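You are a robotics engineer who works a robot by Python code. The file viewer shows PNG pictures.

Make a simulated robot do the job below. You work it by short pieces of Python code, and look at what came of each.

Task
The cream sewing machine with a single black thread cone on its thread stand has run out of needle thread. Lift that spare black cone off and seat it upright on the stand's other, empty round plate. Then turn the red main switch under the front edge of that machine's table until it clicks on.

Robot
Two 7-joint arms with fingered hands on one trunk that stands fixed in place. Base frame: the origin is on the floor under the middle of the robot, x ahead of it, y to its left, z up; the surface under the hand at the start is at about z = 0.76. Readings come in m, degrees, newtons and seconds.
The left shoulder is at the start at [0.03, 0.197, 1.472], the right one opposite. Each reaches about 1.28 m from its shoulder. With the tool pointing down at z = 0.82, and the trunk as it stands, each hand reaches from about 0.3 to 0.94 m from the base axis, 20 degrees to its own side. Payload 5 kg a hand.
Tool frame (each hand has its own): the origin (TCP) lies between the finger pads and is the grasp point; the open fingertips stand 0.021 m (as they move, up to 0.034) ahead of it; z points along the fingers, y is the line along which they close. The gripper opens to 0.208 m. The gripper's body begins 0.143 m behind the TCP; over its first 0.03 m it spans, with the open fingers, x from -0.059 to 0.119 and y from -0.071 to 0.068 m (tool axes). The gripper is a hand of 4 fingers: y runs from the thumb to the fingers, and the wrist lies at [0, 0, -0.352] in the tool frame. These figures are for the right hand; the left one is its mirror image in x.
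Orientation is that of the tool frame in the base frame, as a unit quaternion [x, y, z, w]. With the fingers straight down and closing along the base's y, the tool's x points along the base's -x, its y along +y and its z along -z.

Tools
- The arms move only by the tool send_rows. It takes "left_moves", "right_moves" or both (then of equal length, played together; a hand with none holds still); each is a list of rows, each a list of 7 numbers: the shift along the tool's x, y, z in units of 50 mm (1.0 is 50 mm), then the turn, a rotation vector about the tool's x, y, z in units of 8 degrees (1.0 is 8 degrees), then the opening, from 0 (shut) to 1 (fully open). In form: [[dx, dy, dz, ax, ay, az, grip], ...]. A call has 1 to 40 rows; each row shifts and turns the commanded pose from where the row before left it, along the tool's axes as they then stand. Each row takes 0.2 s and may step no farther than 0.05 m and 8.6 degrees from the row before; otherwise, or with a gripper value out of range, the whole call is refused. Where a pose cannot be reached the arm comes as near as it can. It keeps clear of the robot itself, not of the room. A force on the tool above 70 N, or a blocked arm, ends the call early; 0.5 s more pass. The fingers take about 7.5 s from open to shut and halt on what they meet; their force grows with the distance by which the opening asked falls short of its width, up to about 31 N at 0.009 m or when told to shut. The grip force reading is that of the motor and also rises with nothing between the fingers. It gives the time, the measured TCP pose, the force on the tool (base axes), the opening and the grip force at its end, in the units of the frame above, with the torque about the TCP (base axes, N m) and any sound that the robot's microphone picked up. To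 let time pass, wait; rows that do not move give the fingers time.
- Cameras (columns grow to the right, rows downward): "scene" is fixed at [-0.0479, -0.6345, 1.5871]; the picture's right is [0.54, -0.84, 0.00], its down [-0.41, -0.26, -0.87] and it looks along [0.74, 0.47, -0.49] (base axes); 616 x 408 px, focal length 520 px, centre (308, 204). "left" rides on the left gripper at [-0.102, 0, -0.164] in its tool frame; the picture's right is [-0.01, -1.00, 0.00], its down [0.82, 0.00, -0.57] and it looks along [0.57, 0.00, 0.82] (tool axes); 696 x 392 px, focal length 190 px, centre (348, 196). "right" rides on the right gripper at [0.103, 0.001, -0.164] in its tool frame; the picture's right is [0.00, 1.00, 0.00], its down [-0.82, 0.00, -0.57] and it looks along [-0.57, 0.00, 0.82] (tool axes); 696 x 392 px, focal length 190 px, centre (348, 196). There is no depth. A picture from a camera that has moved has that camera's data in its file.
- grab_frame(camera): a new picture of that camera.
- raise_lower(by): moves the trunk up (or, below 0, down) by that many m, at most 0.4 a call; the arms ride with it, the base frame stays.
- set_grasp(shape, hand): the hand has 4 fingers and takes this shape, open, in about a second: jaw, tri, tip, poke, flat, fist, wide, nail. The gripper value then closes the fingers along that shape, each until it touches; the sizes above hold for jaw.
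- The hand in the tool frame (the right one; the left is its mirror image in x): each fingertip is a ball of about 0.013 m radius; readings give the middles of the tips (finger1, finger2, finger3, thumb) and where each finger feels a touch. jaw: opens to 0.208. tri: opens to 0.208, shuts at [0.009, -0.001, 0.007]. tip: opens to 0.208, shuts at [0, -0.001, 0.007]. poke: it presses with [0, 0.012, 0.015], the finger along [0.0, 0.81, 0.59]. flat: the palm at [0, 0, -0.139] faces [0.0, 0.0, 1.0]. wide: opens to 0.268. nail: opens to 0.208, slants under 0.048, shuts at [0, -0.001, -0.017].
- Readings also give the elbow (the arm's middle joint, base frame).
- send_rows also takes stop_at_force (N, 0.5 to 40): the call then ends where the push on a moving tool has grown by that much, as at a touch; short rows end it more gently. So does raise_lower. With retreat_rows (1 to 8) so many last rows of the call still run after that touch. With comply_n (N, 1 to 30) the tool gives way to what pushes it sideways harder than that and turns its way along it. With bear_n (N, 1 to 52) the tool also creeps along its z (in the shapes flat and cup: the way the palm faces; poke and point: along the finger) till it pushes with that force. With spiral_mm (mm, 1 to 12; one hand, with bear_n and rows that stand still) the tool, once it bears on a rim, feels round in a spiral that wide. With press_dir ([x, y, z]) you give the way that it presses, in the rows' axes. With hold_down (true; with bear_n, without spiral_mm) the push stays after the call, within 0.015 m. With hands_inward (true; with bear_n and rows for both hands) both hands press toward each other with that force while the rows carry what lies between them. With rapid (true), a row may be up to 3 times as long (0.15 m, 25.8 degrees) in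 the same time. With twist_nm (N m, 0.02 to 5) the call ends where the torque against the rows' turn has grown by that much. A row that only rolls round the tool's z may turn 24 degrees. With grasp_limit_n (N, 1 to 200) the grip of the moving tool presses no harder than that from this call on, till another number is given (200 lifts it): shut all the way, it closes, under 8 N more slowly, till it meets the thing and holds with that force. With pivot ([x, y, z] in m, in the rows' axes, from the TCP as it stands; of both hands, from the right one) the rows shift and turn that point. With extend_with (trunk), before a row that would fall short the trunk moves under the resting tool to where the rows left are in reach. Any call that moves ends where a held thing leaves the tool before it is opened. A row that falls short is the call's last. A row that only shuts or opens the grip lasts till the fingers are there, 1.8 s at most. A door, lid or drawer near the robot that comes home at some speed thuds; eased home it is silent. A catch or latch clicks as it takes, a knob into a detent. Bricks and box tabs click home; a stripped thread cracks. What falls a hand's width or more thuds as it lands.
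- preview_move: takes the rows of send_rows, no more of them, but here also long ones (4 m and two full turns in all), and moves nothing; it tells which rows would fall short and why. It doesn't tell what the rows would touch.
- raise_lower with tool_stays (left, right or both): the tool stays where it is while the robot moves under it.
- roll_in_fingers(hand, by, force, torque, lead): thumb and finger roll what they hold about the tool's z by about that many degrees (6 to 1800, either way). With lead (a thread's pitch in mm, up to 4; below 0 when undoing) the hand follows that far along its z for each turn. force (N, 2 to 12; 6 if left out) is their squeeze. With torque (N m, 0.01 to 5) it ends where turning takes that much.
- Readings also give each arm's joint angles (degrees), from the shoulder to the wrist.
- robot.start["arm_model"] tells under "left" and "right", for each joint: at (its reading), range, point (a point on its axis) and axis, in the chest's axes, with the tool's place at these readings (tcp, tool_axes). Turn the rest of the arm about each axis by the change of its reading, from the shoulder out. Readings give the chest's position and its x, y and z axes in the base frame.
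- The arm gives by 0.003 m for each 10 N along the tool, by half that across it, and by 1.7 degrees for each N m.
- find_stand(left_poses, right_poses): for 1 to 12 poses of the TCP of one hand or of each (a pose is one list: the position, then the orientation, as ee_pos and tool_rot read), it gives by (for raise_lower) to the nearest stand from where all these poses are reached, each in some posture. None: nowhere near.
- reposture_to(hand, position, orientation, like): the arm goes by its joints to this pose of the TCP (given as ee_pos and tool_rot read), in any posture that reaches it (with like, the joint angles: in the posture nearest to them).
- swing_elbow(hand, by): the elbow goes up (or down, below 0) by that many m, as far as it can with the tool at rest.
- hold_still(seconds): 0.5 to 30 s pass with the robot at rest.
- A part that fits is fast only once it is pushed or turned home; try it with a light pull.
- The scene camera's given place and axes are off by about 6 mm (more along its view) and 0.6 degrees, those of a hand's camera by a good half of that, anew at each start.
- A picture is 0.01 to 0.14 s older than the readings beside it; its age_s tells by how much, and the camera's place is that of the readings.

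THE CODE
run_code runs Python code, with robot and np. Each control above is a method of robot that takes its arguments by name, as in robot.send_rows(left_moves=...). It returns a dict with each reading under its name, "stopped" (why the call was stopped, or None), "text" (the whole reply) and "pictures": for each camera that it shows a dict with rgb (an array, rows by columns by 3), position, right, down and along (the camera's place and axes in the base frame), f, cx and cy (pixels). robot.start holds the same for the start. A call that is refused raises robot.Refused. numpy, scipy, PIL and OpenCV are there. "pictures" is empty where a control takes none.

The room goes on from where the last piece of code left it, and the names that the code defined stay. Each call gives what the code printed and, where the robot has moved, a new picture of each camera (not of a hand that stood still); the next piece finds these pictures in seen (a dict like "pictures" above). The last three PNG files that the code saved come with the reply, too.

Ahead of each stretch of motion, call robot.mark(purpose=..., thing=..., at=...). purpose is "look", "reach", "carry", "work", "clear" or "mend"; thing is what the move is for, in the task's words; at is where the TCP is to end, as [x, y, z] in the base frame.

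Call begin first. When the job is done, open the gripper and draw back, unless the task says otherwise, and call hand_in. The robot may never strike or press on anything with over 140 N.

Request:
begin()

```text
The code runs in /workdir/runs/start0.
time_s: 0.0
left_ee_pos: [0.7187, 0.1292, 1.3368]
left_tool_rot: [0.0, 1.0, 0.0, -0.002]
left_contact_force: [0.4, 0.1, -0.3]
left_wrist_torque: [0.01, -0.05, -0.03]
left_grip_width: 0.2079
left_grasp_force: 0.1
left_shape: jaw
left_fingertips: [[-0.0374, 0.1169, 0.0074], [-0.0002, 0.1167, 0.0077], [0.0376, 0.1173, 0.0083], [0.0002, -0.1206, 0.0064]]
left_joint angles: [-21.5, 33.6, -14.5, 88.5, -13.4, 62.5, 105.7]
left_elbow: [0.3153, 0.2332, 1.8593]
right_ee_pos: [0.6847, -0.5283, 1.2864]
right_tool_rot: [0.0, 1.0, 0.001, 0.0]
right_contact_force: [-0.2, -0.4, -0.5]
right_wrist_torque: [-0.02, -0.03, 0.01]
right_grip_width: 0.2078
right_grasp_force: 0.2
right_shape: jaw
right_fingertips: [[0.036, 0.1153, 0.0095], [-0.0006, 0.116, 0.0084], [-0.0368, 0.1154, 0.0094], [-0.0003, -0.1189, 0.0059]]
right_joint angles: [20.1, 28.9, -1.5, 82.8, -20.3, 62.1, -102.9]
right_elbow: [0.282, -0.4231, 1.8137]
trunk travel left (down, up): [-0.324, 0.166]
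chest position: [0.0066, -0.0021, 1.4707]
chest axes: [[1.0, 0.0002, -0.0041], [-0.0002, 1.0, 0.0013], [0.0041, -0.0013, 1.0]]
at 0 s; pictures: scene, right, left
```

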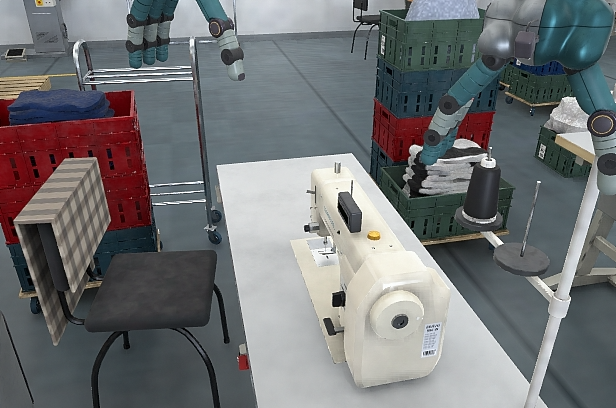

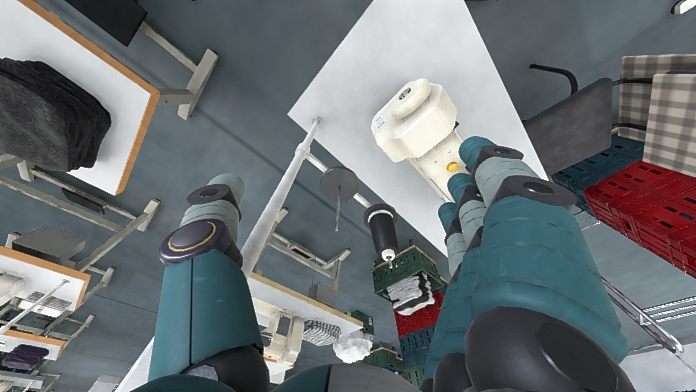

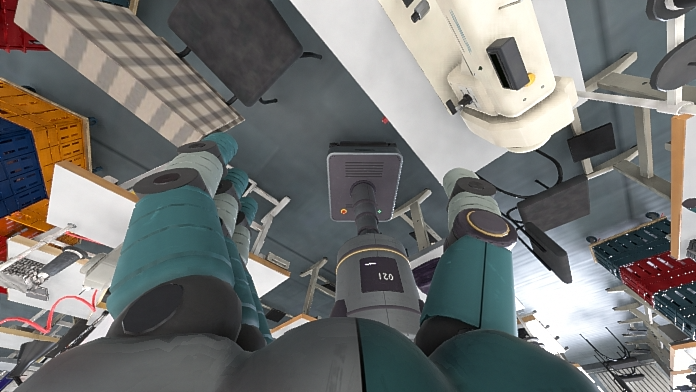

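```python
from PIL import Image
import json
P=robot.start["pictures"]
for k,v in P.items():
    print(k,{a:(np.round(b,4).tolist() if a!='rgb' else b.shape) for a,b in v.items()})
print([k for k in robot.start.keys()])
print(robot.start["arm_model"])
def crop(p,box,s,name):
    im=Image.fromarray(p['rgb']).crop(box)
    im=im.resize((im.width*s,im.height*s),Image.BICUBIC); im.save(name)
crop(P['scene'],(436,130,616,330),5,'a.png')
crop(P['right'],(280,100,440,290),5,'b.png')
crop(P['scene'],(200,310,300,408),8,'c.png')
```

```text
scene {'position': [-0.0479, -0.6345, 1.5871], 'right': [0.5376, -0.8432, 0.0], 'down': [-0.4111, -0.2621, -0.8731], 'along': [0.7362, 0.4693, -0.4875], 'f': 520.2, 'cx': 308.0, 'cy': 204.0, 'age_s': 0.088, 'rgb': (408, 616, 3)}
right {'position': [0.5835, -0.528, 1.4514], 'right': [0.0035, 1.0, 0.0012], 'down': [0.821, -0.0035, 0.5709], 'along': [0.5709, -0.001, -0.8209], 'f': 189.8, 'cx': 348.0, 'cy': 196.0, 'age_s': 0.027, 'rgb': (392, 696, 3)}
left {'position': [0.8202, 0.1289, 1.4994], 'right': [0.0047, -1.0, -0.0001], 'down': [-0.8201, -0.004, 0.5722], 'along': [-0.5722, -0.0026, -0.8202], 'f': 189.8, 'cx': 348.0, 'cy': 196.0, 'age_s': 0.03, 'rgb': (392, 696, 3)}
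['stopped', 'text', 'time_s', 'left_ee_pos', 'left_tool_rot', 'left_contact_force', 'left_wrist_torque', 'left_grip_width', 'left_grasp_force', 'left_shape', 'left_fingertips', 'left_joint angles', 'left_elbow', 'right_ee_pos', 'right_tool_rot', 'right_contact_force', 'right_wrist_torque', 'right_grip_width', 'right_grasp_force', 'right_shape', 'right_fingertips', 'right_joint angles', 'right_elbow', 'trunk travel left (down, up)', 'chest position', 'chest axes', 'pictures', 'arm_model']
{'left': {'at': [-21.47, 33.57, -14.46, 88.53, -13.39, 62.47, 105.7], 'range': [[-129.0, 129.0], [-84.0, 118.0], [-147.0, 147.0], [2.0, 147.0], [-164.0, 164.0], [-115.0, 115.0], [-172.0, 172.0]], 'point': [[0.0246, 0.1375, -0.1656], [0.0239, 0.1988, 0.0016], [0.0972, 0.2127, 0.1242], [0.3047, 0.2346, 0.3896], [0.4469, 0.205, 0.3625], [0.7043, 0.1327, 0.2257], [0.7048, 0.1326, 0.1557]], 'axis': [[-0.0039, 0.3441, 0.9389], [0.3673, 0.8738, -0.3187], [-0.511, -0.0967, -0.8541], [0.1615, 0.9651, -0.206], [-0.8571, 0.2407, 0.4556], [0.2705, 0.9627, 0.0002], [-0.0073, 0.0018, 1.0]], 'slides': [False, False, False, False, False, False, False], 'tcp': [0.7069, 0.1321, -0.1264], 'tool_axes': [[-1.0, -0.0002, -0.0073], [-0.0001, 1.0, -0.0018], [0.0073, -0.0018, -1.0]]}, 'right': {'at': [20.12, 28.91, -1.54, 82.82, -20.27, 62.07, -102.86], 'range': [[-129.0, 129.0], [-84.0, 118.0], [-147.0, 147.0], [2.0, 147.0], [-164.0, 164.0], [-115.0, 115.0], [-172.0, 172.0]], 'point': [[0.0246, -0.1342, -0.1652], [0.0239, -0.195, 0.0021], [0.0886, -0.2603, 0.1123], [0.2746, -0.4189, 0.3452], [0.4117, -0.4655, 0.3158], [0.6714, -0.5248, 0.1771], [0.6719, -0.5249, 0.1071]], 'axis': [[0.0039, 0.3417, -0.9398], [0.3426, 0.8825, 0.3223], [0.4507, -0.4554, 0.7678], [0.3647, 0.879, 0.3073], [0.8648, -0.1973, -0.4618],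 [0.2225, 0.9749, 0.0], [0.0072, -0.0017, -1.0]], 'slides': [False, False, False, False, False, False, False], 'tcp': [0.6739, -0.5254, -0.1751], 'tool_axes': [[-1.0, -0.0002, -0.0072], [-0.0002, 1.0, -0.0017], [0.0072, -0.0017, -1.0]]}}
at 0 s; pictures: a.png, b.png, c.png
```

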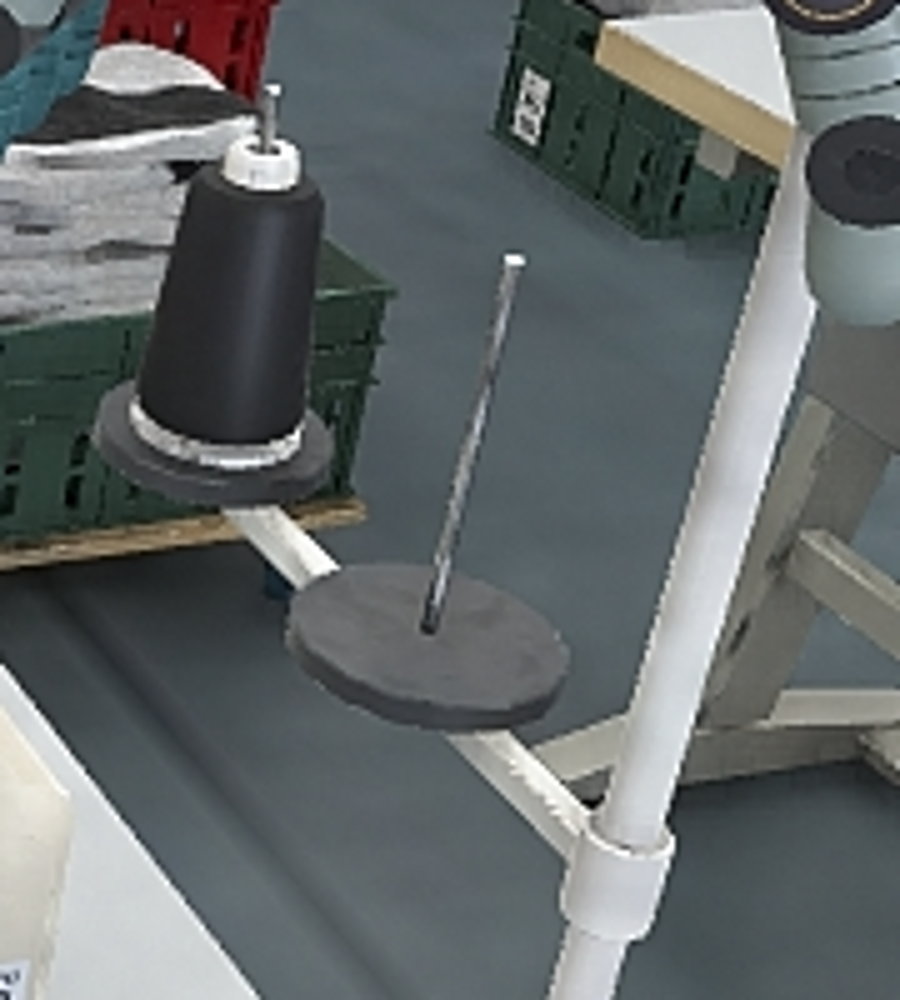

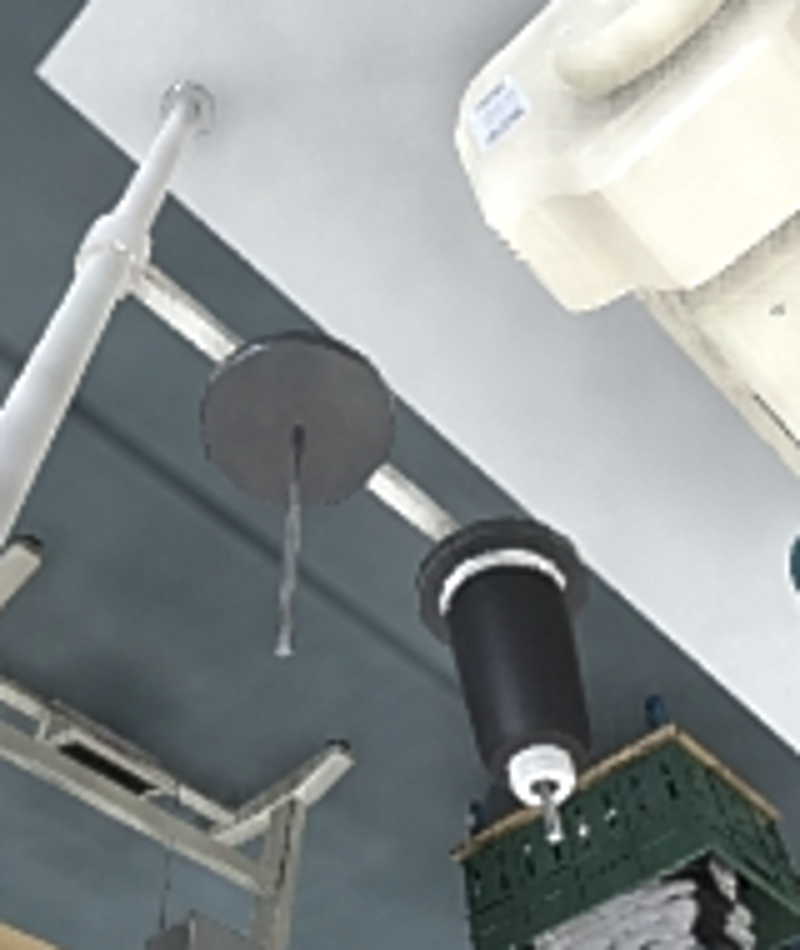

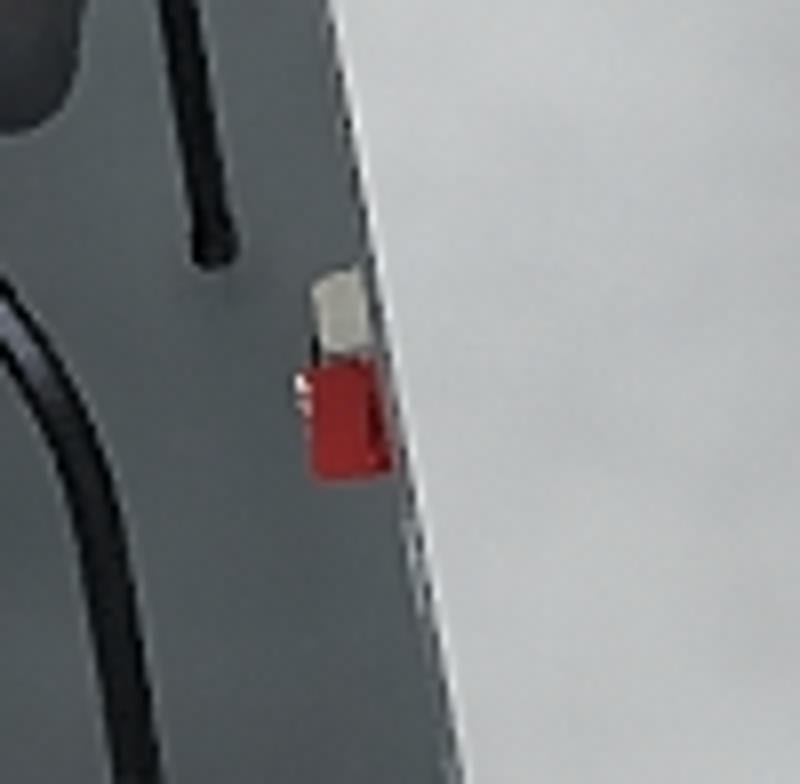

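```python
from scipy.spatial.transform import Rotation as Rot
np.set_printoptions(precision=4,suppress=True,linewidth=150)
def ray(p,uv):
    d=np.array(p['along'])+np.array(p['right'])*(uv[0]-p['cx'])/p['f']+np.array(p['down'])*(uv[1]-p['cy'])/p['f']
    return np.array(p['position'],float),d/np.linalg.norm(d)
def proj(p,X):
    d=np.array(X,float)-np.array(p['position']); z=d@np.array(p['along'])
    return np.array([p['cx']+p['f']*(d@np.array(p['right']))/z,p['cy']+p['f']*(d@np.array(p['down']))/z]).T
def tri(obs):
    A=np.zeros((3,3));b=np.zeros(3)
    for p,uv in obs:
        o,d=ray(p,uv);M=np.eye(3)-np.outer(d,d);A+=M;b+=M@o
    X=np.linalg.solve(A,b)
    return X,[np.round(proj(p,X)-np.array(uv),1) for p,uv in obs]
def onz(p,uv,z):
    o,d=ray(p,uv);return o+d*(z-o[2])/d[2]
def avg(cam,n=6):
    fs=[robot.grab_frame(camera=cam)['pictures'][cam] for i in range(n)]
    p=dict(fs[-1]);p['rgb']=np.mean([f['rgb'] for f in fs],0).round().astype(np.uint8);return p
S0=avg('scene');R0=avg('right');L0=avg('left')
s=lambda X,Y:(436+X/5,130+Y/5); r=lambda X,Y:(280+X/5,100+Y/5)
for n,a,b in [('pin1 top',s(273,90),r(555,836)),('cone top',s(264,149),r(544,789)),('pin2 top',s(514,260),r(284,652)),('pin2 base',s(429,630),r(299,430)),('collar',s(630,840),r(106,262))]:
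    print(n,tri([(S0,a),(R0,b)]))
for n,p,uv in [('c far left',S0,(217,165)),('c far right',S0,(353,153)),('front edge',S0,(258,405)),('back edge',S0,(530,385)),('near right corner',R0,(287.5,114.3)),('pole base',R0,(317.5,121.5)),('right front edge',R0,(465,0)),('rfe',R0,(545,172)),('L front',L0,(291,0)),('Lf',L0,(441,182)),('Lside',L0,(505,152))]:
    print(n,onz(p,uv,0.76))
print('yellow',tri([(S0,(373.5,234)),(R0,(452.5,167)),(L0,(531,77))]))
print('switch',tri([(S0,(243,362)),(L0,(385,121))]))
crop(L0,(340,80,430,160),10,'a.png')
crop(L0,(520,0,696,200),5,'b.png')
crop(R0,(0,0,696,392),2,'c.png')
```

```text
pin1 top (array([ 1.0107, -0.4167,  1.157 ]), [array([1.2, 0.3]), array([1. , 0.1])])
cone top (array([ 1.0048, -0.4187,  1.1327]), [array([1.2, 0.3]), array([0.9, 0. ])])
pin2 top (array([ 0.8496, -0.5445,  1.1824]), [array([ 4.2, -0.6]), array([ 3.1, -1.4])])
pin2 base (array([ 0.8436, -0.5452,  1.0293]), [array([2.8, 0.1]), array([ 1.8, -0.5])])
collar (array([ 0.7487, -0.6307,  1.0338]), [array([ 3.7, -0.3]), array([ 2.2, -0.9])])
c far left [1.271  0.6128 0.76  ]
c far right [1.6458 0.2341 0.76  ]
front edge [ 0.4792 -0.1842  0.76  ]
back edge [ 0.8119 -0.6154  0.76  ]
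near right corner [ 0.7237 -0.7342  0.76  ]
pole base [ 0.7476 -0.6341  0.76  ]
right front edge [ 0.4487 -0.2244  0.76  ]
rfe [0.9484 0.2762 0.76  ]
L front [0.9634 0.2871 0.76  ]
Lf [ 0.3835 -0.2932  0.76  ]
Lside [ 0.5268 -0.5142  0.76  ]
yellow (array([ 0.7964, -0.2632,  1.0126]), [array([ 2.6, -2.3]), array([-0. , -1.2]), array([-3.2,  0.9])])
switch (array([ 0.6216, -0.027 ,  0.6621]), [array([ 0.5, -0. ]), array([-0.2,  0.2])])
at 0 s; pictures: a.png, b.png, c.png
```

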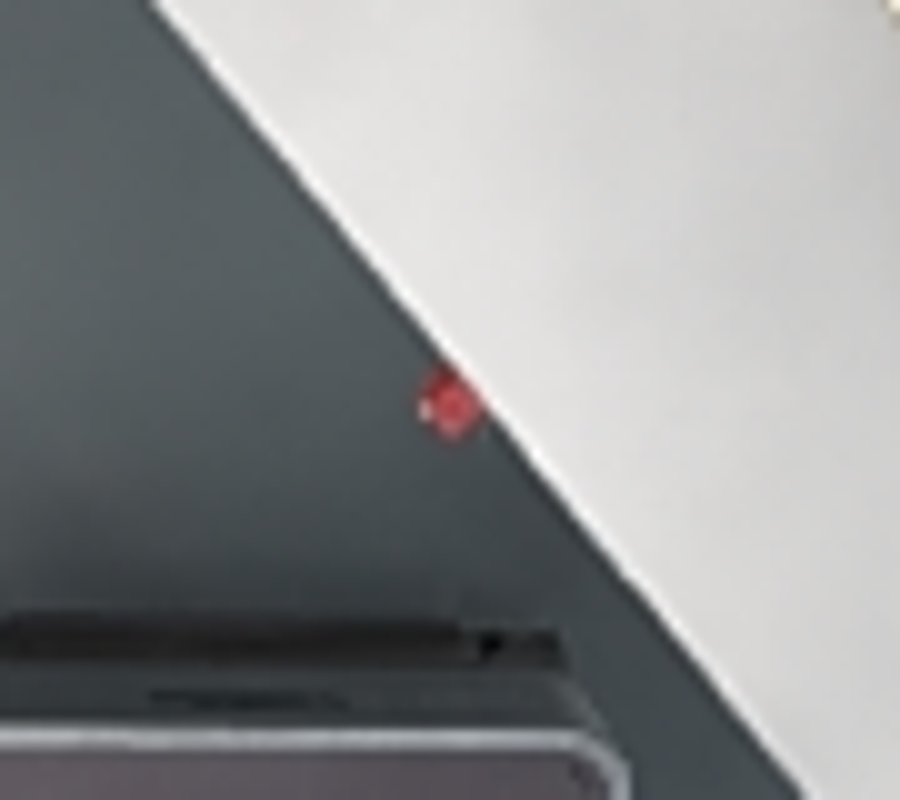

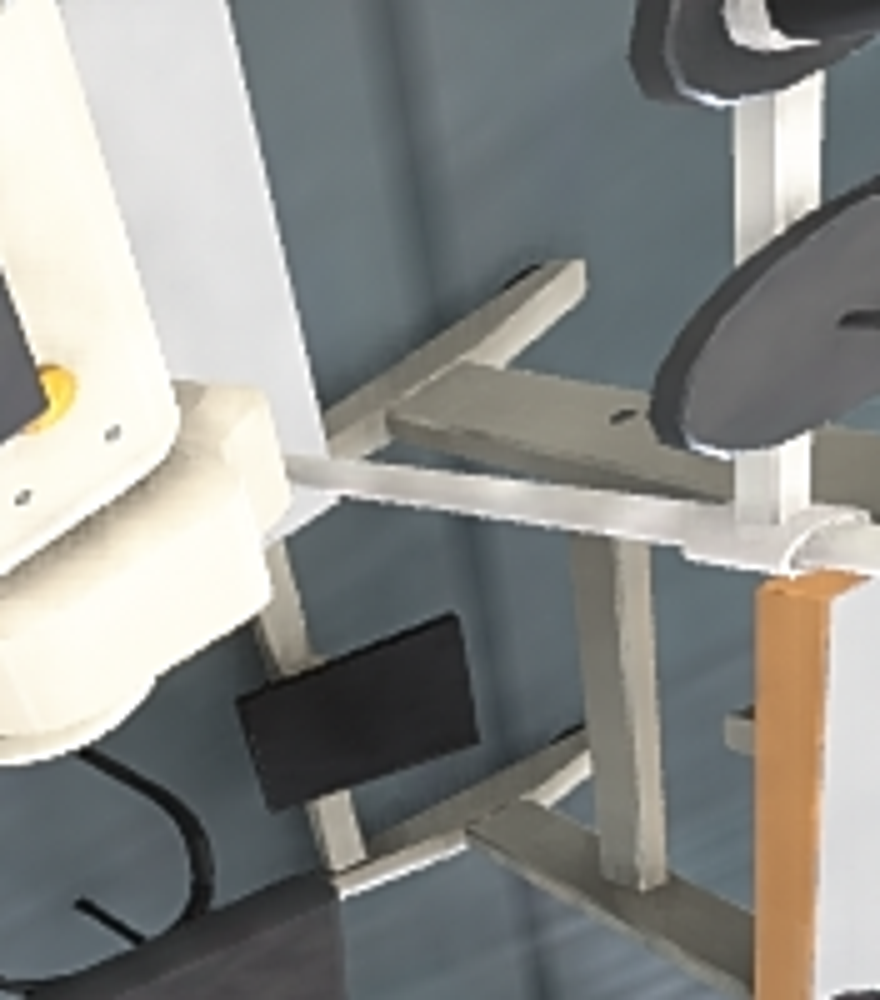

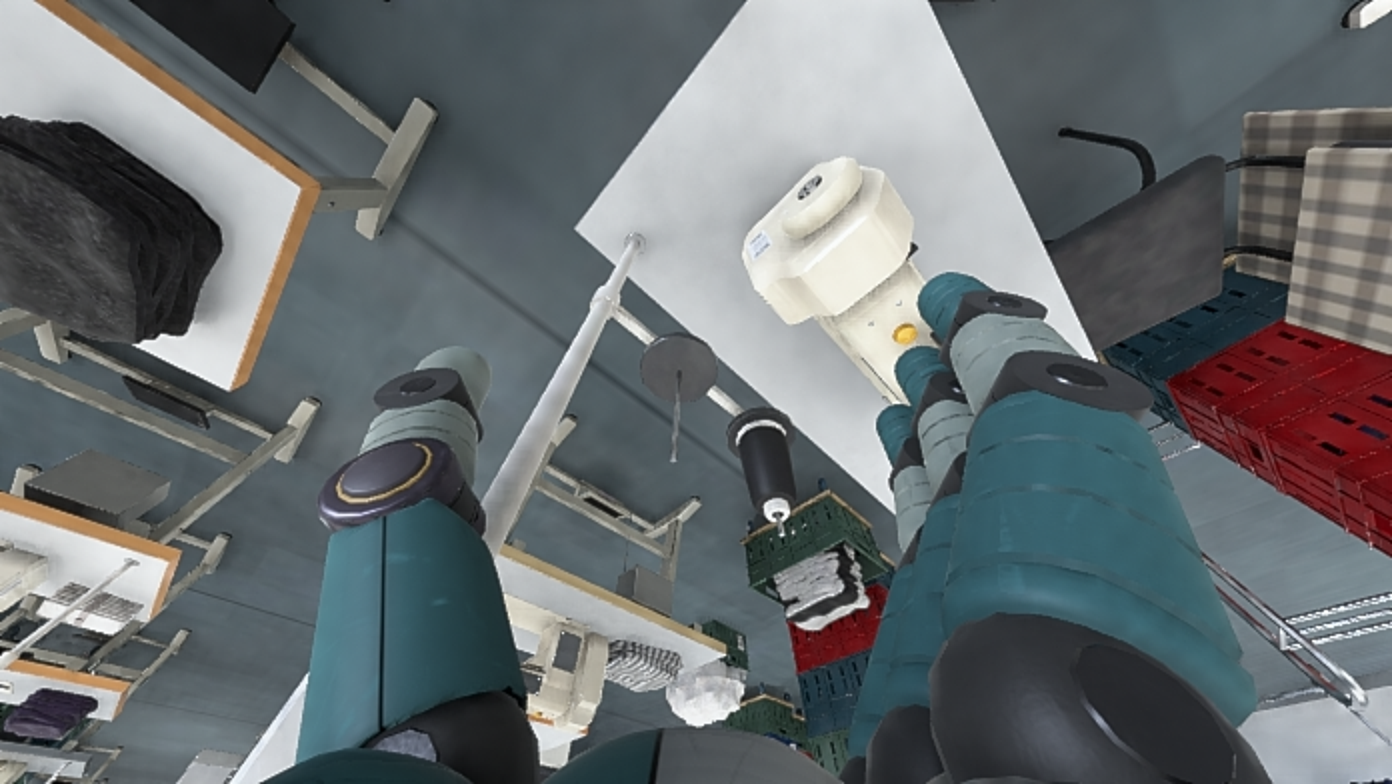

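```python
crop(L0,(0,150,320,392),4,'a.png')
crop(R0,(0,230,420,392),4,'b.png')
crop(S0,(0,0,616,408),3,'c.png')
```

```text
at 0 s; pictures: a.png, b.png, c.png
```

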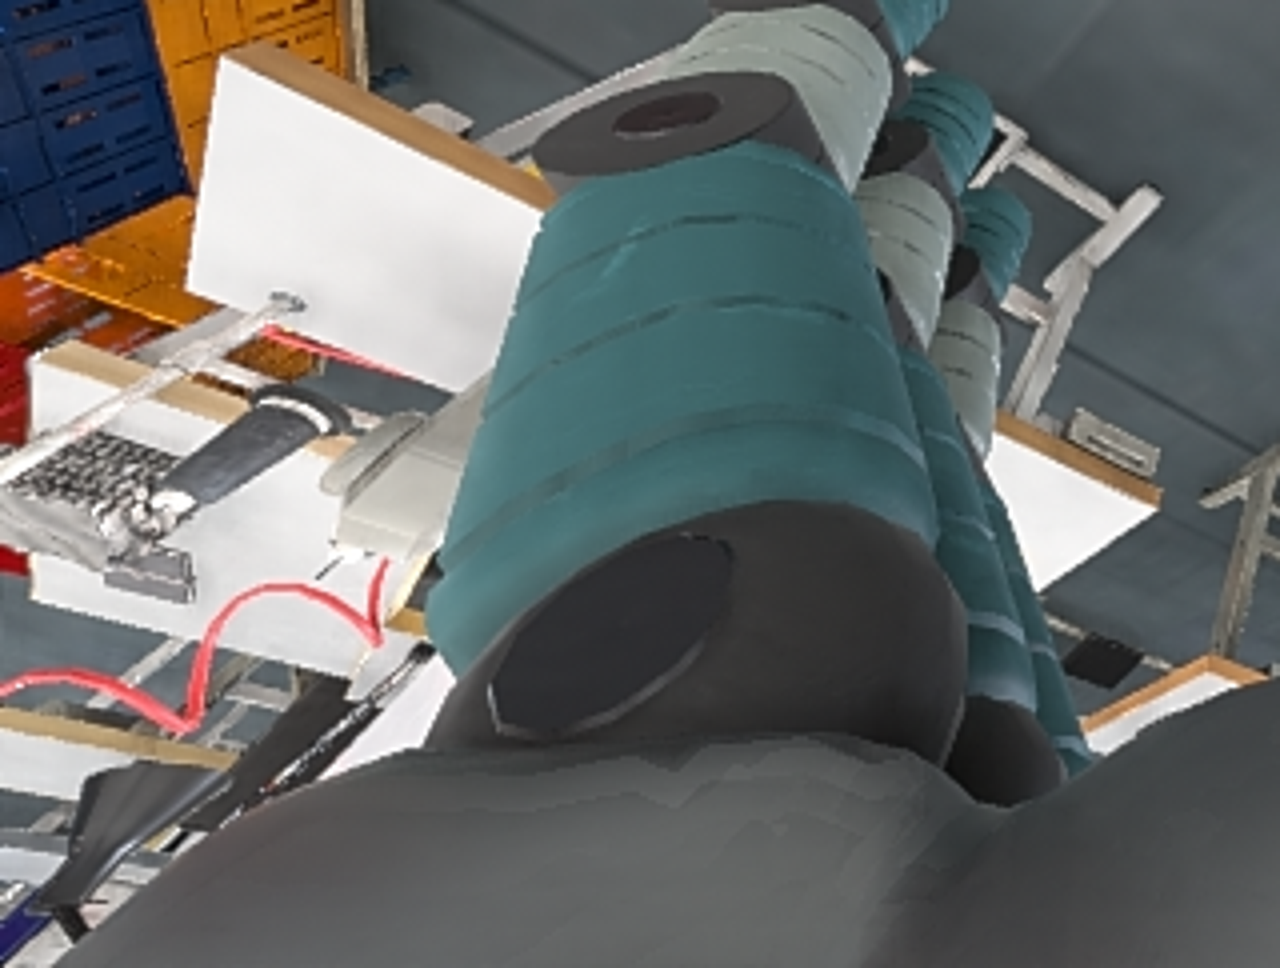

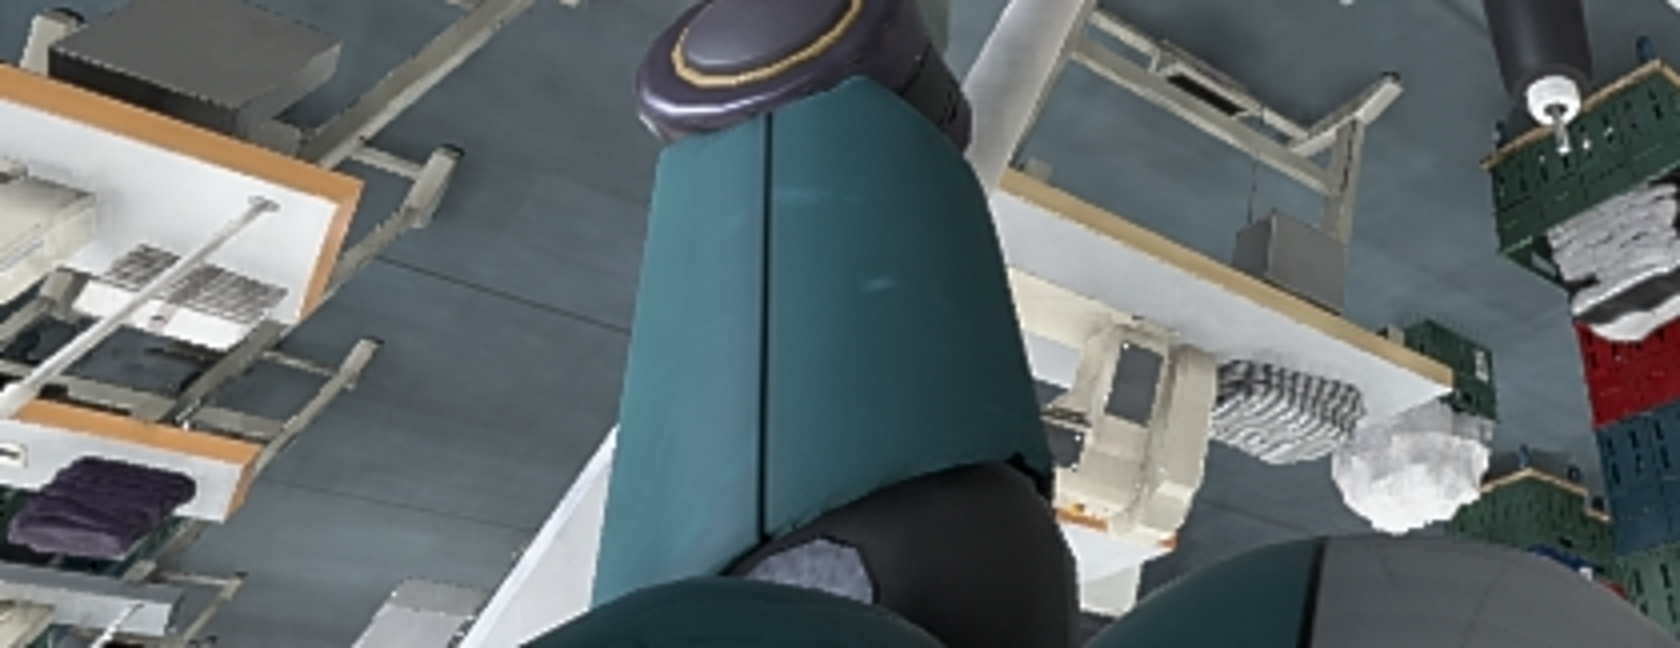

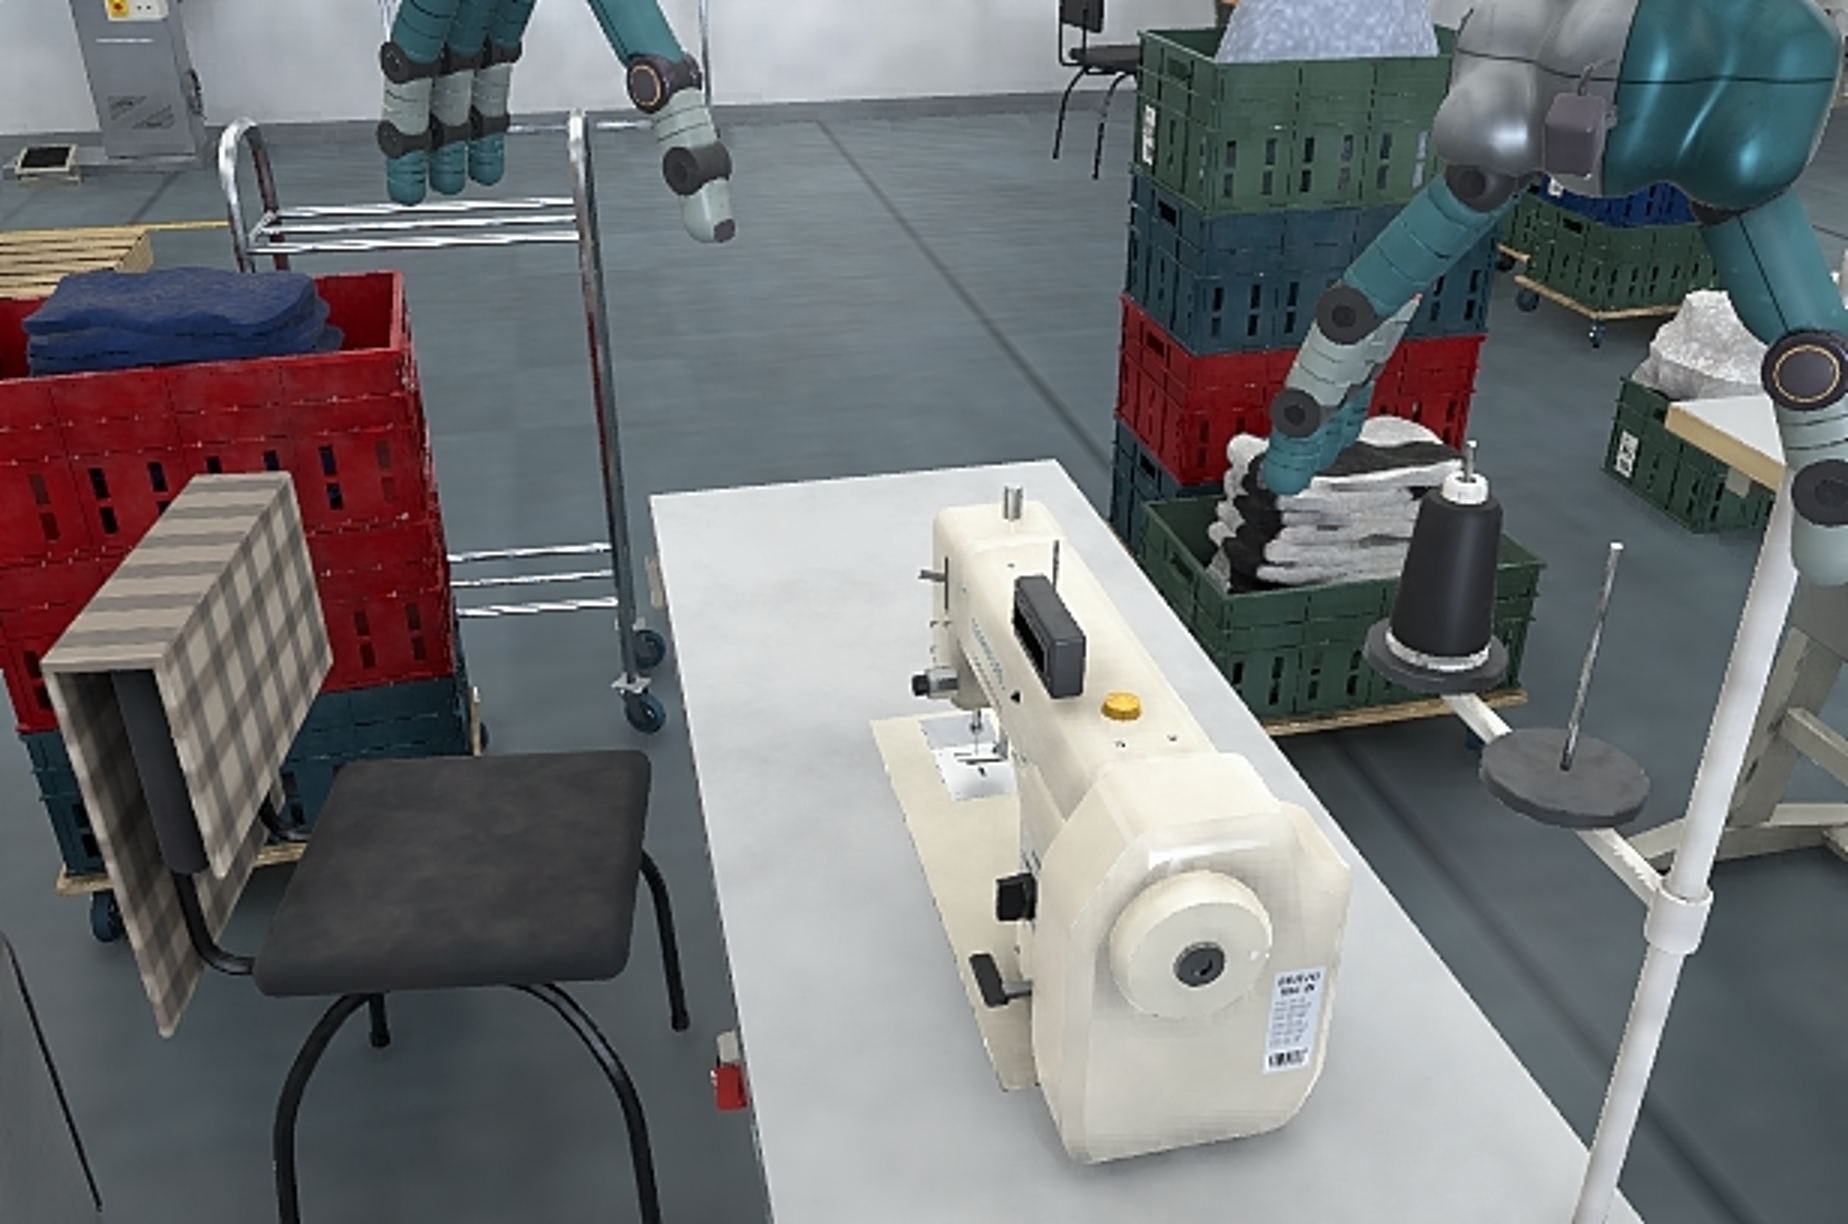

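```python
from PIL import ImageDraw
st=robot.start
def pose(st,h): return np.array(st[h+'_ee_pos']),Rot.from_quat(st[h+'_tool_rot'])
def tips(st,h):
    p,R=pose(st,h);return p+R.apply(np.array(st[h+'_fingertips']))
def show(p,box,s,name=None,pts=(),lines=(),circ=(),gamma=1.0):
    a=p['rgb']
    if gamma!=1: a=(255*(a/255.)**gamma).astype(np.uint8)
    im=Image.fromarray(a).crop(box);im=im.resize((im.width*s,im.height*s),Image.BICUBIC);d=ImageDraw.Draw(im)
    T=lambda uv:tuple((np.array(uv)-np.array(box[:2]))*s)
    for X in pts:
        u,v=T(proj(p,X));d.line((u-5,v,u+5,v),fill=(0,255,0));d.line((u,v-5,u,v+5),fill=(0,255,0))
    for L in lines:
        d.line([T(proj(p,X)) for X in L],fill=(255,255,0))
    for X,rr in circ:
        u,v=T(proj(p,X));q=rr*p['f']*s/((np.array(X)-p['position'])@np.array(p['along']));d.ellipse((u-q,v-q,u+q,v+q),outline=(255,0,0))
    if name: im.save(name)
    return im
show(S0,(110,0,260,90),8,'a.png',pts=tips(st,'left'),circ=[(t,0.013) for t in tips(st,'left')])
show(S0,(400,90,616,210),6,'b.png',pts=tips(st,'right'),circ=[(t,0.013) for t in tips(st,'right')])
show(R0,(360,70,510,230),7,'c.png',pts=tips(st,'right'),circ=[(t,0.013) for t in tips(st,'right')])
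```

```text
at 0 s; pictures: a.png, b.png, c.png
```

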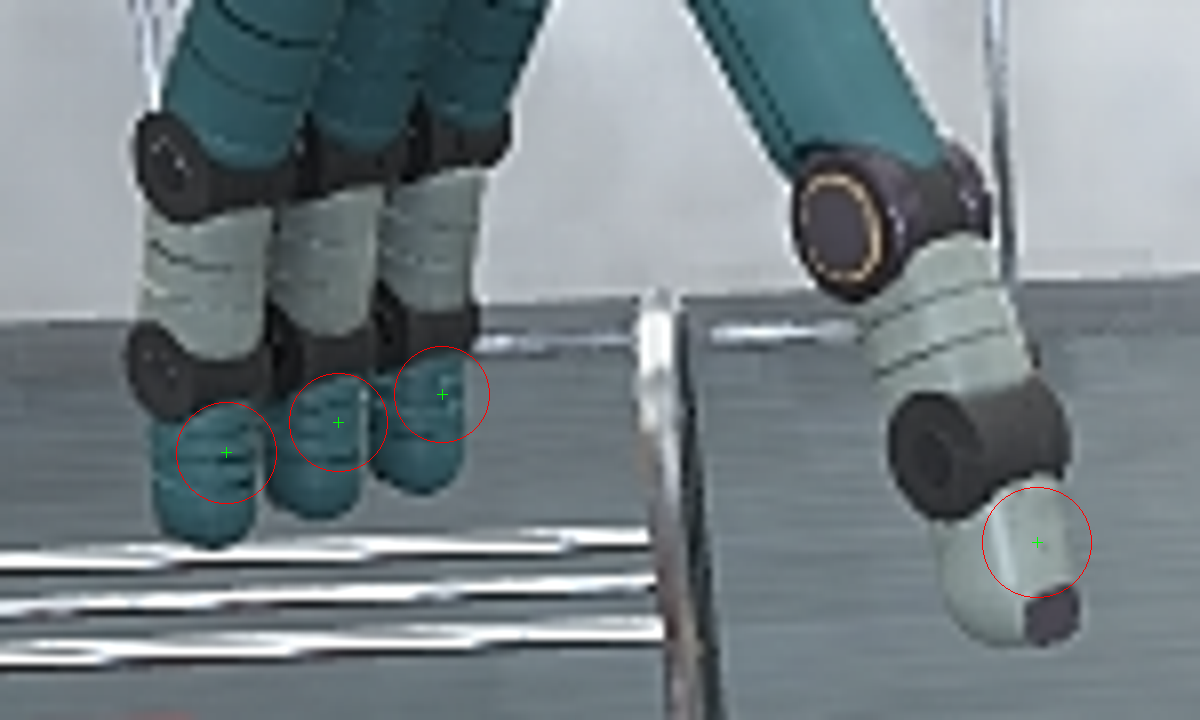

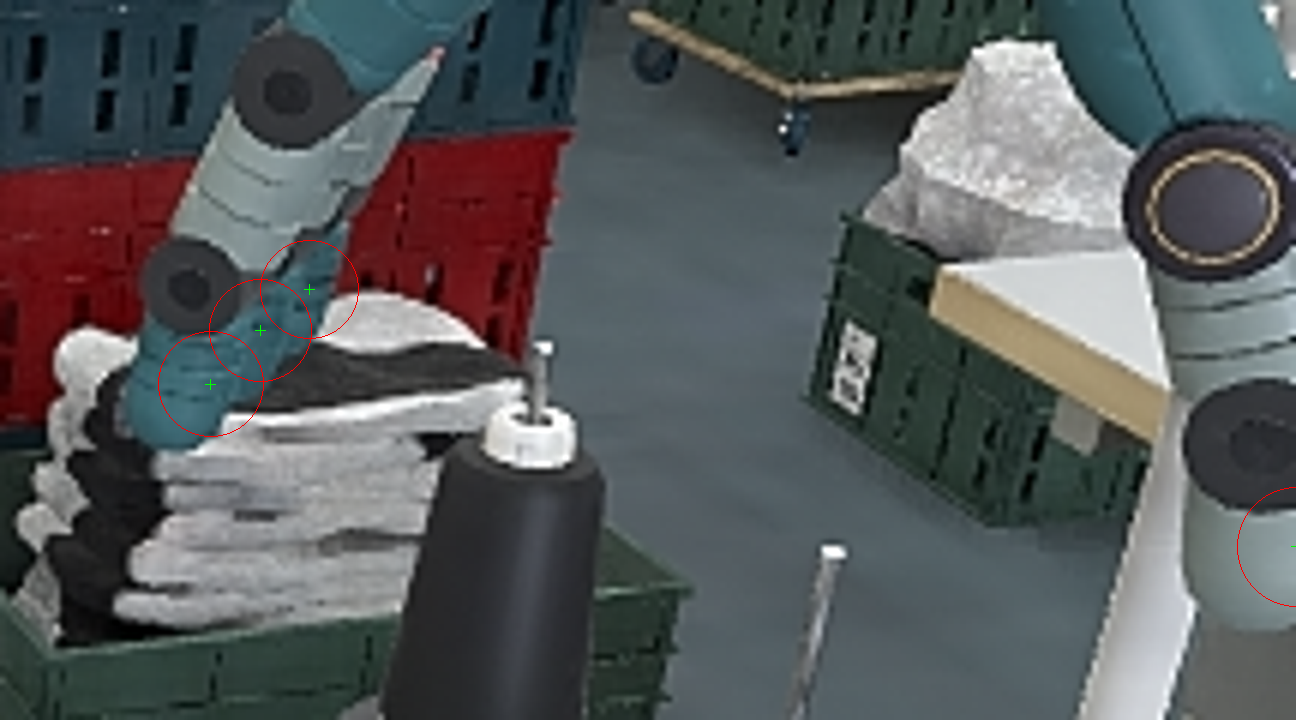

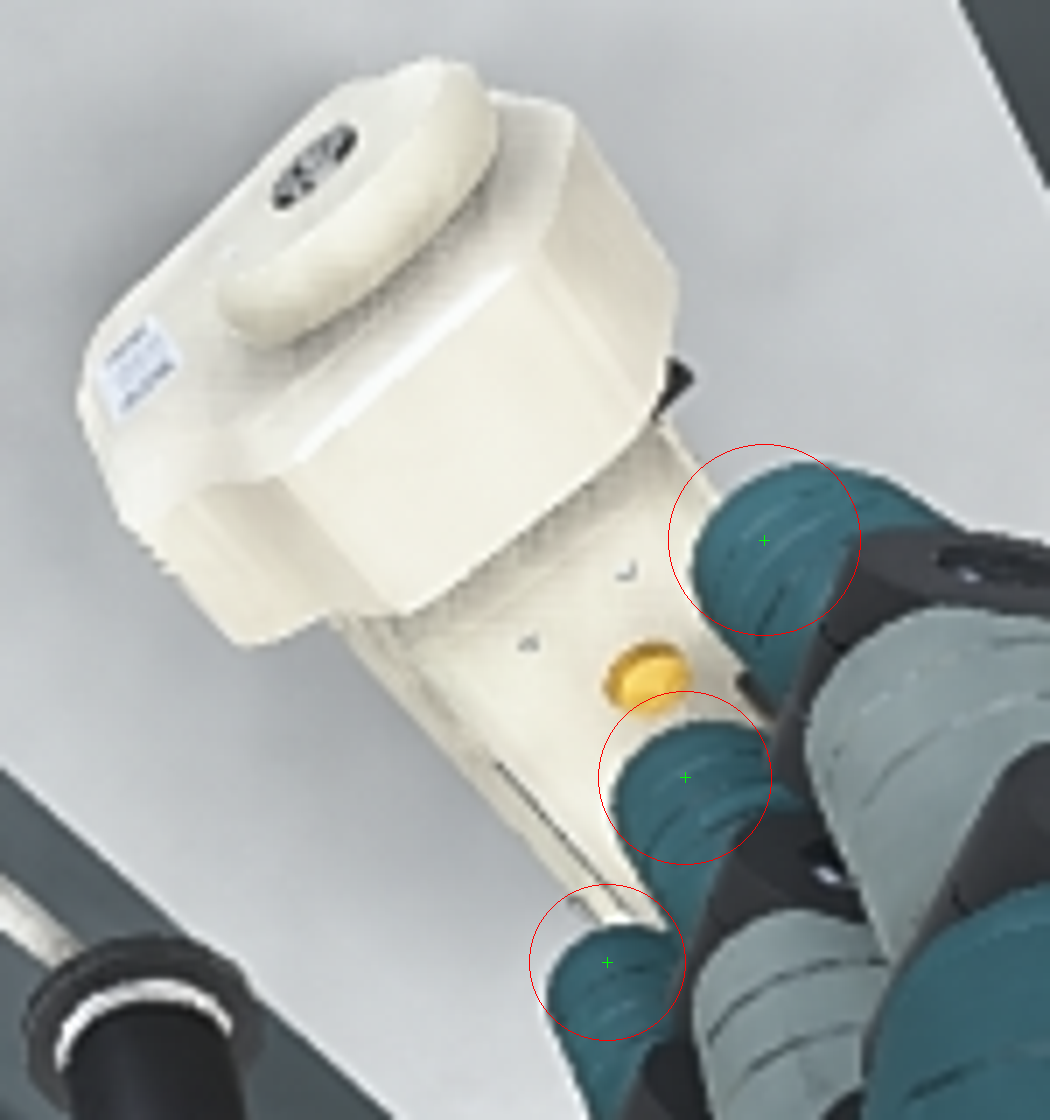

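```python
from scipy.optimize import least_squares
V={'S0':('scene',S0),'R0':('right',R0),'L0':('left',L0)}
CAL={'scene':np.zeros(6),'right':np.zeros(6),'left':np.zeros(6)}
def corr(p,e):
    A=np.array([p['right'],p['down'],p['along']],float).T
    B=A@Rot.from_rotvec(e[3:]).as_matrix()
    q=dict(p);q['position']=np.array(p['position'])+A@e[:3];q['right'],q['down'],q['along']=B.T;return q
tl,tr=tips(st,'left'),tips(st,'right')
sa=lambda X,Y:(110+X/8,Y/8); sb=lambda X,Y:(400+X/6,90+Y/6); rc=lambda X,Y:(360+X/7,70+Y/7); s3=lambda X,Y:(X/3,Y/3)
KN=[('S0',tl[2],sa(204,495),0.7),('S0',tl[1],sa(313,469),0.7),('S0',tl[0],sa(418,447),0.7),('S0',tl[3],sa(1010,578),2),
    ('S0',tr[0],sb(177,399),1),('S0',tr[3],sb(1265,555),3),
    ('R0',tr[0],rc(803,562),1.5),('R0',tr[1],rc(706,808),1.2),('R0',tr[2],rc(632,1005),1.2)]
OB={'pin1':[('S0',s(273,90)),('R0',r(555,836))],'ctop':[('S0',s(264,149)),('R0',r(544,789))],
'pin2':[('S0',s(514,260)),('R0',r(284,652))],'base2':[('S0',s(429,630)),('R0',r(299,430)),('L0',(520+843/5,320/5))],
'sc1':[('S0',s3(1120,745)),('R0',rc(626,571)),('L0',(520+23/5,497/5))],'sc2':[('S0',s3(1173,739)),('R0',rc(529,643)),('L0',(520+112/5,433/5))],
'yel':[('S0',s3(1121,701)),('R0',rc(650,685))],'hw':[('S0',s3(1199,964)),('R0',rc(314,167))],
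'lab1':[('S0',s3(1275,968)),('R0',rc(183,362))],'lab2':[('S0',s3(1327,965)),('R0',rc(117,423))],
'ntc':[('S0',sb(941,267)),('R0',(1452/4,230+388/4))],'crl':[('S0',sb(853,367)),('R0',(1483/4,230+365/4))],
'sw':[('S0',(243.2,362.5)),('L0',(385,120.5))]}
def cons(X):
    o=list((X['pin2'][:2]-X['base2'][:2])/0.0005)+[(X['pin1'][2]-X['pin2'][2])/0.001]
    return o
def BA(verbose=True):
    names=list(OB);cams=list(CAL)
    x0=np.concatenate([CAL[c] for c in cams]+[tri([(corr(V[o[0]][1],CAL[V[o[0]][0]]),o[1]) for o in OB[n]])[0] for n in names])
    def un(x): return {c:x[6*i:6*i+6] for i,c in enumerate(cams)},{n:x[18+3*i:21+3*i] for i,n in enumerate(names)}
    def f(x):
        E,X=un(x);Q={k:corr(p,E[c]) for k,(c,p) in V.items()};o=[]
        for c in cams:
            k=1 if c=='scene' else .55
            o+=list(E[c][:3]/(np.array([.005,.005,.008])*k))+list(E[c][3:]/np.radians(.5*k))
        for v,P3,uv,sg in KN:o+=list((proj(Q[v],P3)-uv)/sg)
        for n in names:
            for ob in OB[n]:o+=list((proj(Q[ob[0]],X[n])-ob[1])/(ob[2] if len(ob)>2 else .4))
        return np.array(o+cons(X))
    so=least_squares(f,x0,loss='soft_l1',x_scale=0.01);E,X=un(so.x);CAL.update(E)
    C=np.linalg.inv(so.jac.T@so.jac);sd=np.sqrt(np.diag(C))
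    if verbose:
        for c in cams:print(c,E[c][:3],np.degrees(E[c][3:]))
        for i,n in enumerate(names):print(n,X[n],sd[18+3*i:21+3*i],[np.round(proj(corr(V[o[0]][1],E[V[o[0]][0]]),X[n])-o[1],1).tolist() for o in OB[n]])
        print([np.round(proj(corr(V[v][1],E[V[v][0]]),P3)-uv,1).tolist() for v,P3,uv,sg in KN])
    return X
X=BA()
Cv=lambda k:corr(V[k][1],CAL[V[k][0]])
for n,p,uv in [('c far left','S0',(217,165)),('c far right','S0',(352.3,153)),('front edge','S0',(257,405)),('back edge','S0',(529,382)),('near right corner','R0',(287.5,114.3)),('pole base','R0',(317.5,121.5)),('right front edge','R0',(465,0)),('rfe','R0',(545,172)),('L front','L0',(291,0)),('Lf','L0',(441,182))]:
    print(n,onz(Cv(p),uv,0.76))
```

```text
scene [ 0.0033  0.0059 -0.004 ] [0.7747 0.2286 0.1768]
right [ 0.0003 -0.005   0.0078] [0.2577 0.0463 0.3591]
left [-0.0009  0.0012 -0.0012] [-0.0284  0.4813 -0.0207]
pin1 [ 0.9355 -0.4383  1.1978] [0.0041 0.0017 0.0024] [[0.1, -0.1], [0.1, -0.1]]
ctop [ 0.9396 -0.4379  1.1711] [0.0056 0.0019 0.0035] [[-0.0, -0.0], [-0.0, 0.0]]
pin2 [ 0.8259 -0.5483  1.198 ] [0.0024 0.0016 0.0022] [[-0.0, -0.1], [0.0, -0.1]]
base2 [ 0.8259 -0.5483  1.0473] [0.0024 0.0017 0.0029] [[-0.4, 0.1], [-0.3, -0.0], [0.1, -0.1]]
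sc1 [ 0.7551 -0.2858  1.0119] [0.002  0.0017 0.0024] [[0.0, -0.1], [-0.1, 0.1], [-0.1, 0.1]]
sc2 [ 0.7813 -0.3122  1.0116] [0.0021 0.0016 0.0025] [[-0.0, -0.1], [-0.2, 0.1], [-0.1, 0.1]]
yel [ 0.7943 -0.2675  1.0191] [0.0029 0.0022 0.0032] [[0.3, 0.2], [0.5, 0.1]]
hw [ 0.6378 -0.3977  0.9618] [0.0022 0.0017 0.0028] [[0.0, 0.0], [0.1, 0.0]]
lab1 [ 0.7074 -0.4234  0.9189] [0.0027 0.002  0.0033] [[0.3, 0.1], [0.7, -0.0]]
lab2 [ 0.7305 -0.4486  0.9163] [0.0028 0.0019 0.0034] [[-0.1, -0.0], [-0.3, 0.0]]
ntc [ 2.4391 -0.4076  0.736 ] [0.1923 0.0178 0.0695] [[0.1, -0.1], [0.3, -0.2]]
crl [ 4.3845 -0.1446 -0.0903] [0.7347 0.0805 0.2867] [[-0.1, 0.0], [-0.2, 0.1]]
sw [ 0.6269 -0.0318  0.6744] [0.003  0.0034 0.0046] [[-0.0, 0.0], [0.1, -0.0]]
[[-0.2, 0.3], [0.2, -0.1], [-0.1, -0.8], [-0.3, 0.7], [0.3, 0.6], [-2.0, 0.4], [-1.0, 0.3], [0.9, 0.2], [-0.2, -1.0]]
c far left [1.3178 0.6394 0.76  ]
c far right [1.7016 0.2524 0.76  ]
front edge [ 0.49   -0.1814  0.76  ]
back edge [ 0.8314 -0.6158  0.76  ]
near right corner [ 0.7179 -0.7285  0.76  ]
pole base [ 0.7419 -0.63    0.76  ]
right front edge [ 0.4489 -0.2238  0.76  ]
rfe [0.9455 0.2691 0.76  ]
L front [0.9621 0.2839 0.76  ]
Lf [ 0.3823 -0.3021  0.76  ]
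at 0 s; pictures: none, as the robot has not moved
```

```python
def ring(c,z,rr,n=40): return [np.array([c[0]+rr*np.cos(a),c[1]+rr*np.sin(a),z]) for a in np.linspace(0,2*np.pi,n)]
c1=X['pin1'];c2=X['pin2']
Ls=[ring(c1,1.047,.047),ring(c2,1.047,.047),ring(c1,1.047,.034),ring(c1,1.056,.0325),ring(c1,1.160,.0235),ring(c1,1.173,.0125)]
show(Cv('S0'),(436,130,576,290),7,'a.png',lines=Ls)
show(Cv('R0'),(305,150,415,280),8,'b.png',lines=Ls)
print('panel',tri([(Cv('S0'),s3(1060,640)),(Cv('L0'),(513,88))]),tri([(Cv('S0'),s3(1017,578)),(Cv('L0'),(496,40))]))
from scipy.spatial.transform import Slerp
def frame(az,pitch,xup=True,roll=0):
    a,p=np.radians([az,pitch]);z=np.array([np.cos(a)*np.cos(p),np.sin(a)*np.cos(p),-np.sin(p)])
    x=np.array([0,0,1.])-z*z[2];x/=np.linalg.norm(x)
    if not xup:x=-x
    return Rot.from_matrix(np.array([x,np.cross(z,x),z]).T)*Rot.from_rotvec([0,0,np.radians(roll)])
def rows_from(poses,grips):
    o=[]
    for (p0,R0_),(p1,R1),g in zip(poses[:-1],poses[1:],grips):
        o.append([*(R0_.inv().apply(p1-p0)/.05),*(np.degrees((R0_.inv()*R1).as_rotvec())/8),float(g)])
    return [[float(x) for x in r_] for r_ in o]
def line(a,b,n):
    sl=Slerp([0,1],Rot.concatenate([a[1],b[1]]));return [(a[0]+(b[0]-a[0])*t,sl(t)) for t in np.linspace(0,1,n+1)]
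p0=pose(st,'right')
for xup,az,pt in [(True,-30,12),(False,-30,20),(False,-40,20),(False,-20,20)]:
    Rg=frame(az,pt,xup);g=np.array([c1[0],c1[1],1.11]);pre=g-Rg.apply([0,0,.11])+[0,0,.03]
    ps=line(p0,(pre,Rg),24)+line((pre,Rg),(g,Rg),3)[1:]
    o=robot.preview_move(right_moves=rows_from(ps,[1]*40));print(xup,az,pt,o['text'])
```

```text
panel (array([ 0.7845, -0.2184,  1.0551]), [array([-2. ,  1.1]), array([ 3. , -1.5])]) (array([ 0.859 , -0.1463,  1.0526]), [array([-0.6,  0.3]), array([ 1. , -0.7])])
True -30 12 every row is in reach
right fingertips at the last pose, as now bent (base frame): [[0.89, -0.546, 1.147], [0.884, -0.542, 1.11], [0.877, -0.539, 1.074], [0.998, -0.337, 1.11]]
False -30 20 every row is in reach
right fingertips at the last pose, as now bent (base frame): [[0.989, -0.336, 1.074], [1.0, -0.342, 1.109], [1.011, -0.348, 1.144], [0.879, -0.544, 1.11]]
False -40 20 every row is in reach
right fingertips at the last pose, as now bent (base frame): [[1.005, -0.346, 1.074], [1.015, -0.354, 1.108], [1.025, -0.362, 1.143], [0.862, -0.532, 1.11]]
False -20 20 every row is in reach
right fingertips at the last pose, as now bent (base frame): [[0.97, -0.327, 1.074], [0.982, -0.331, 1.109], [0.993, -0.336, 1.144], [0.899, -0.551, 1.11]]
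at 0 s; pictures: scene, a.png, b.png
```

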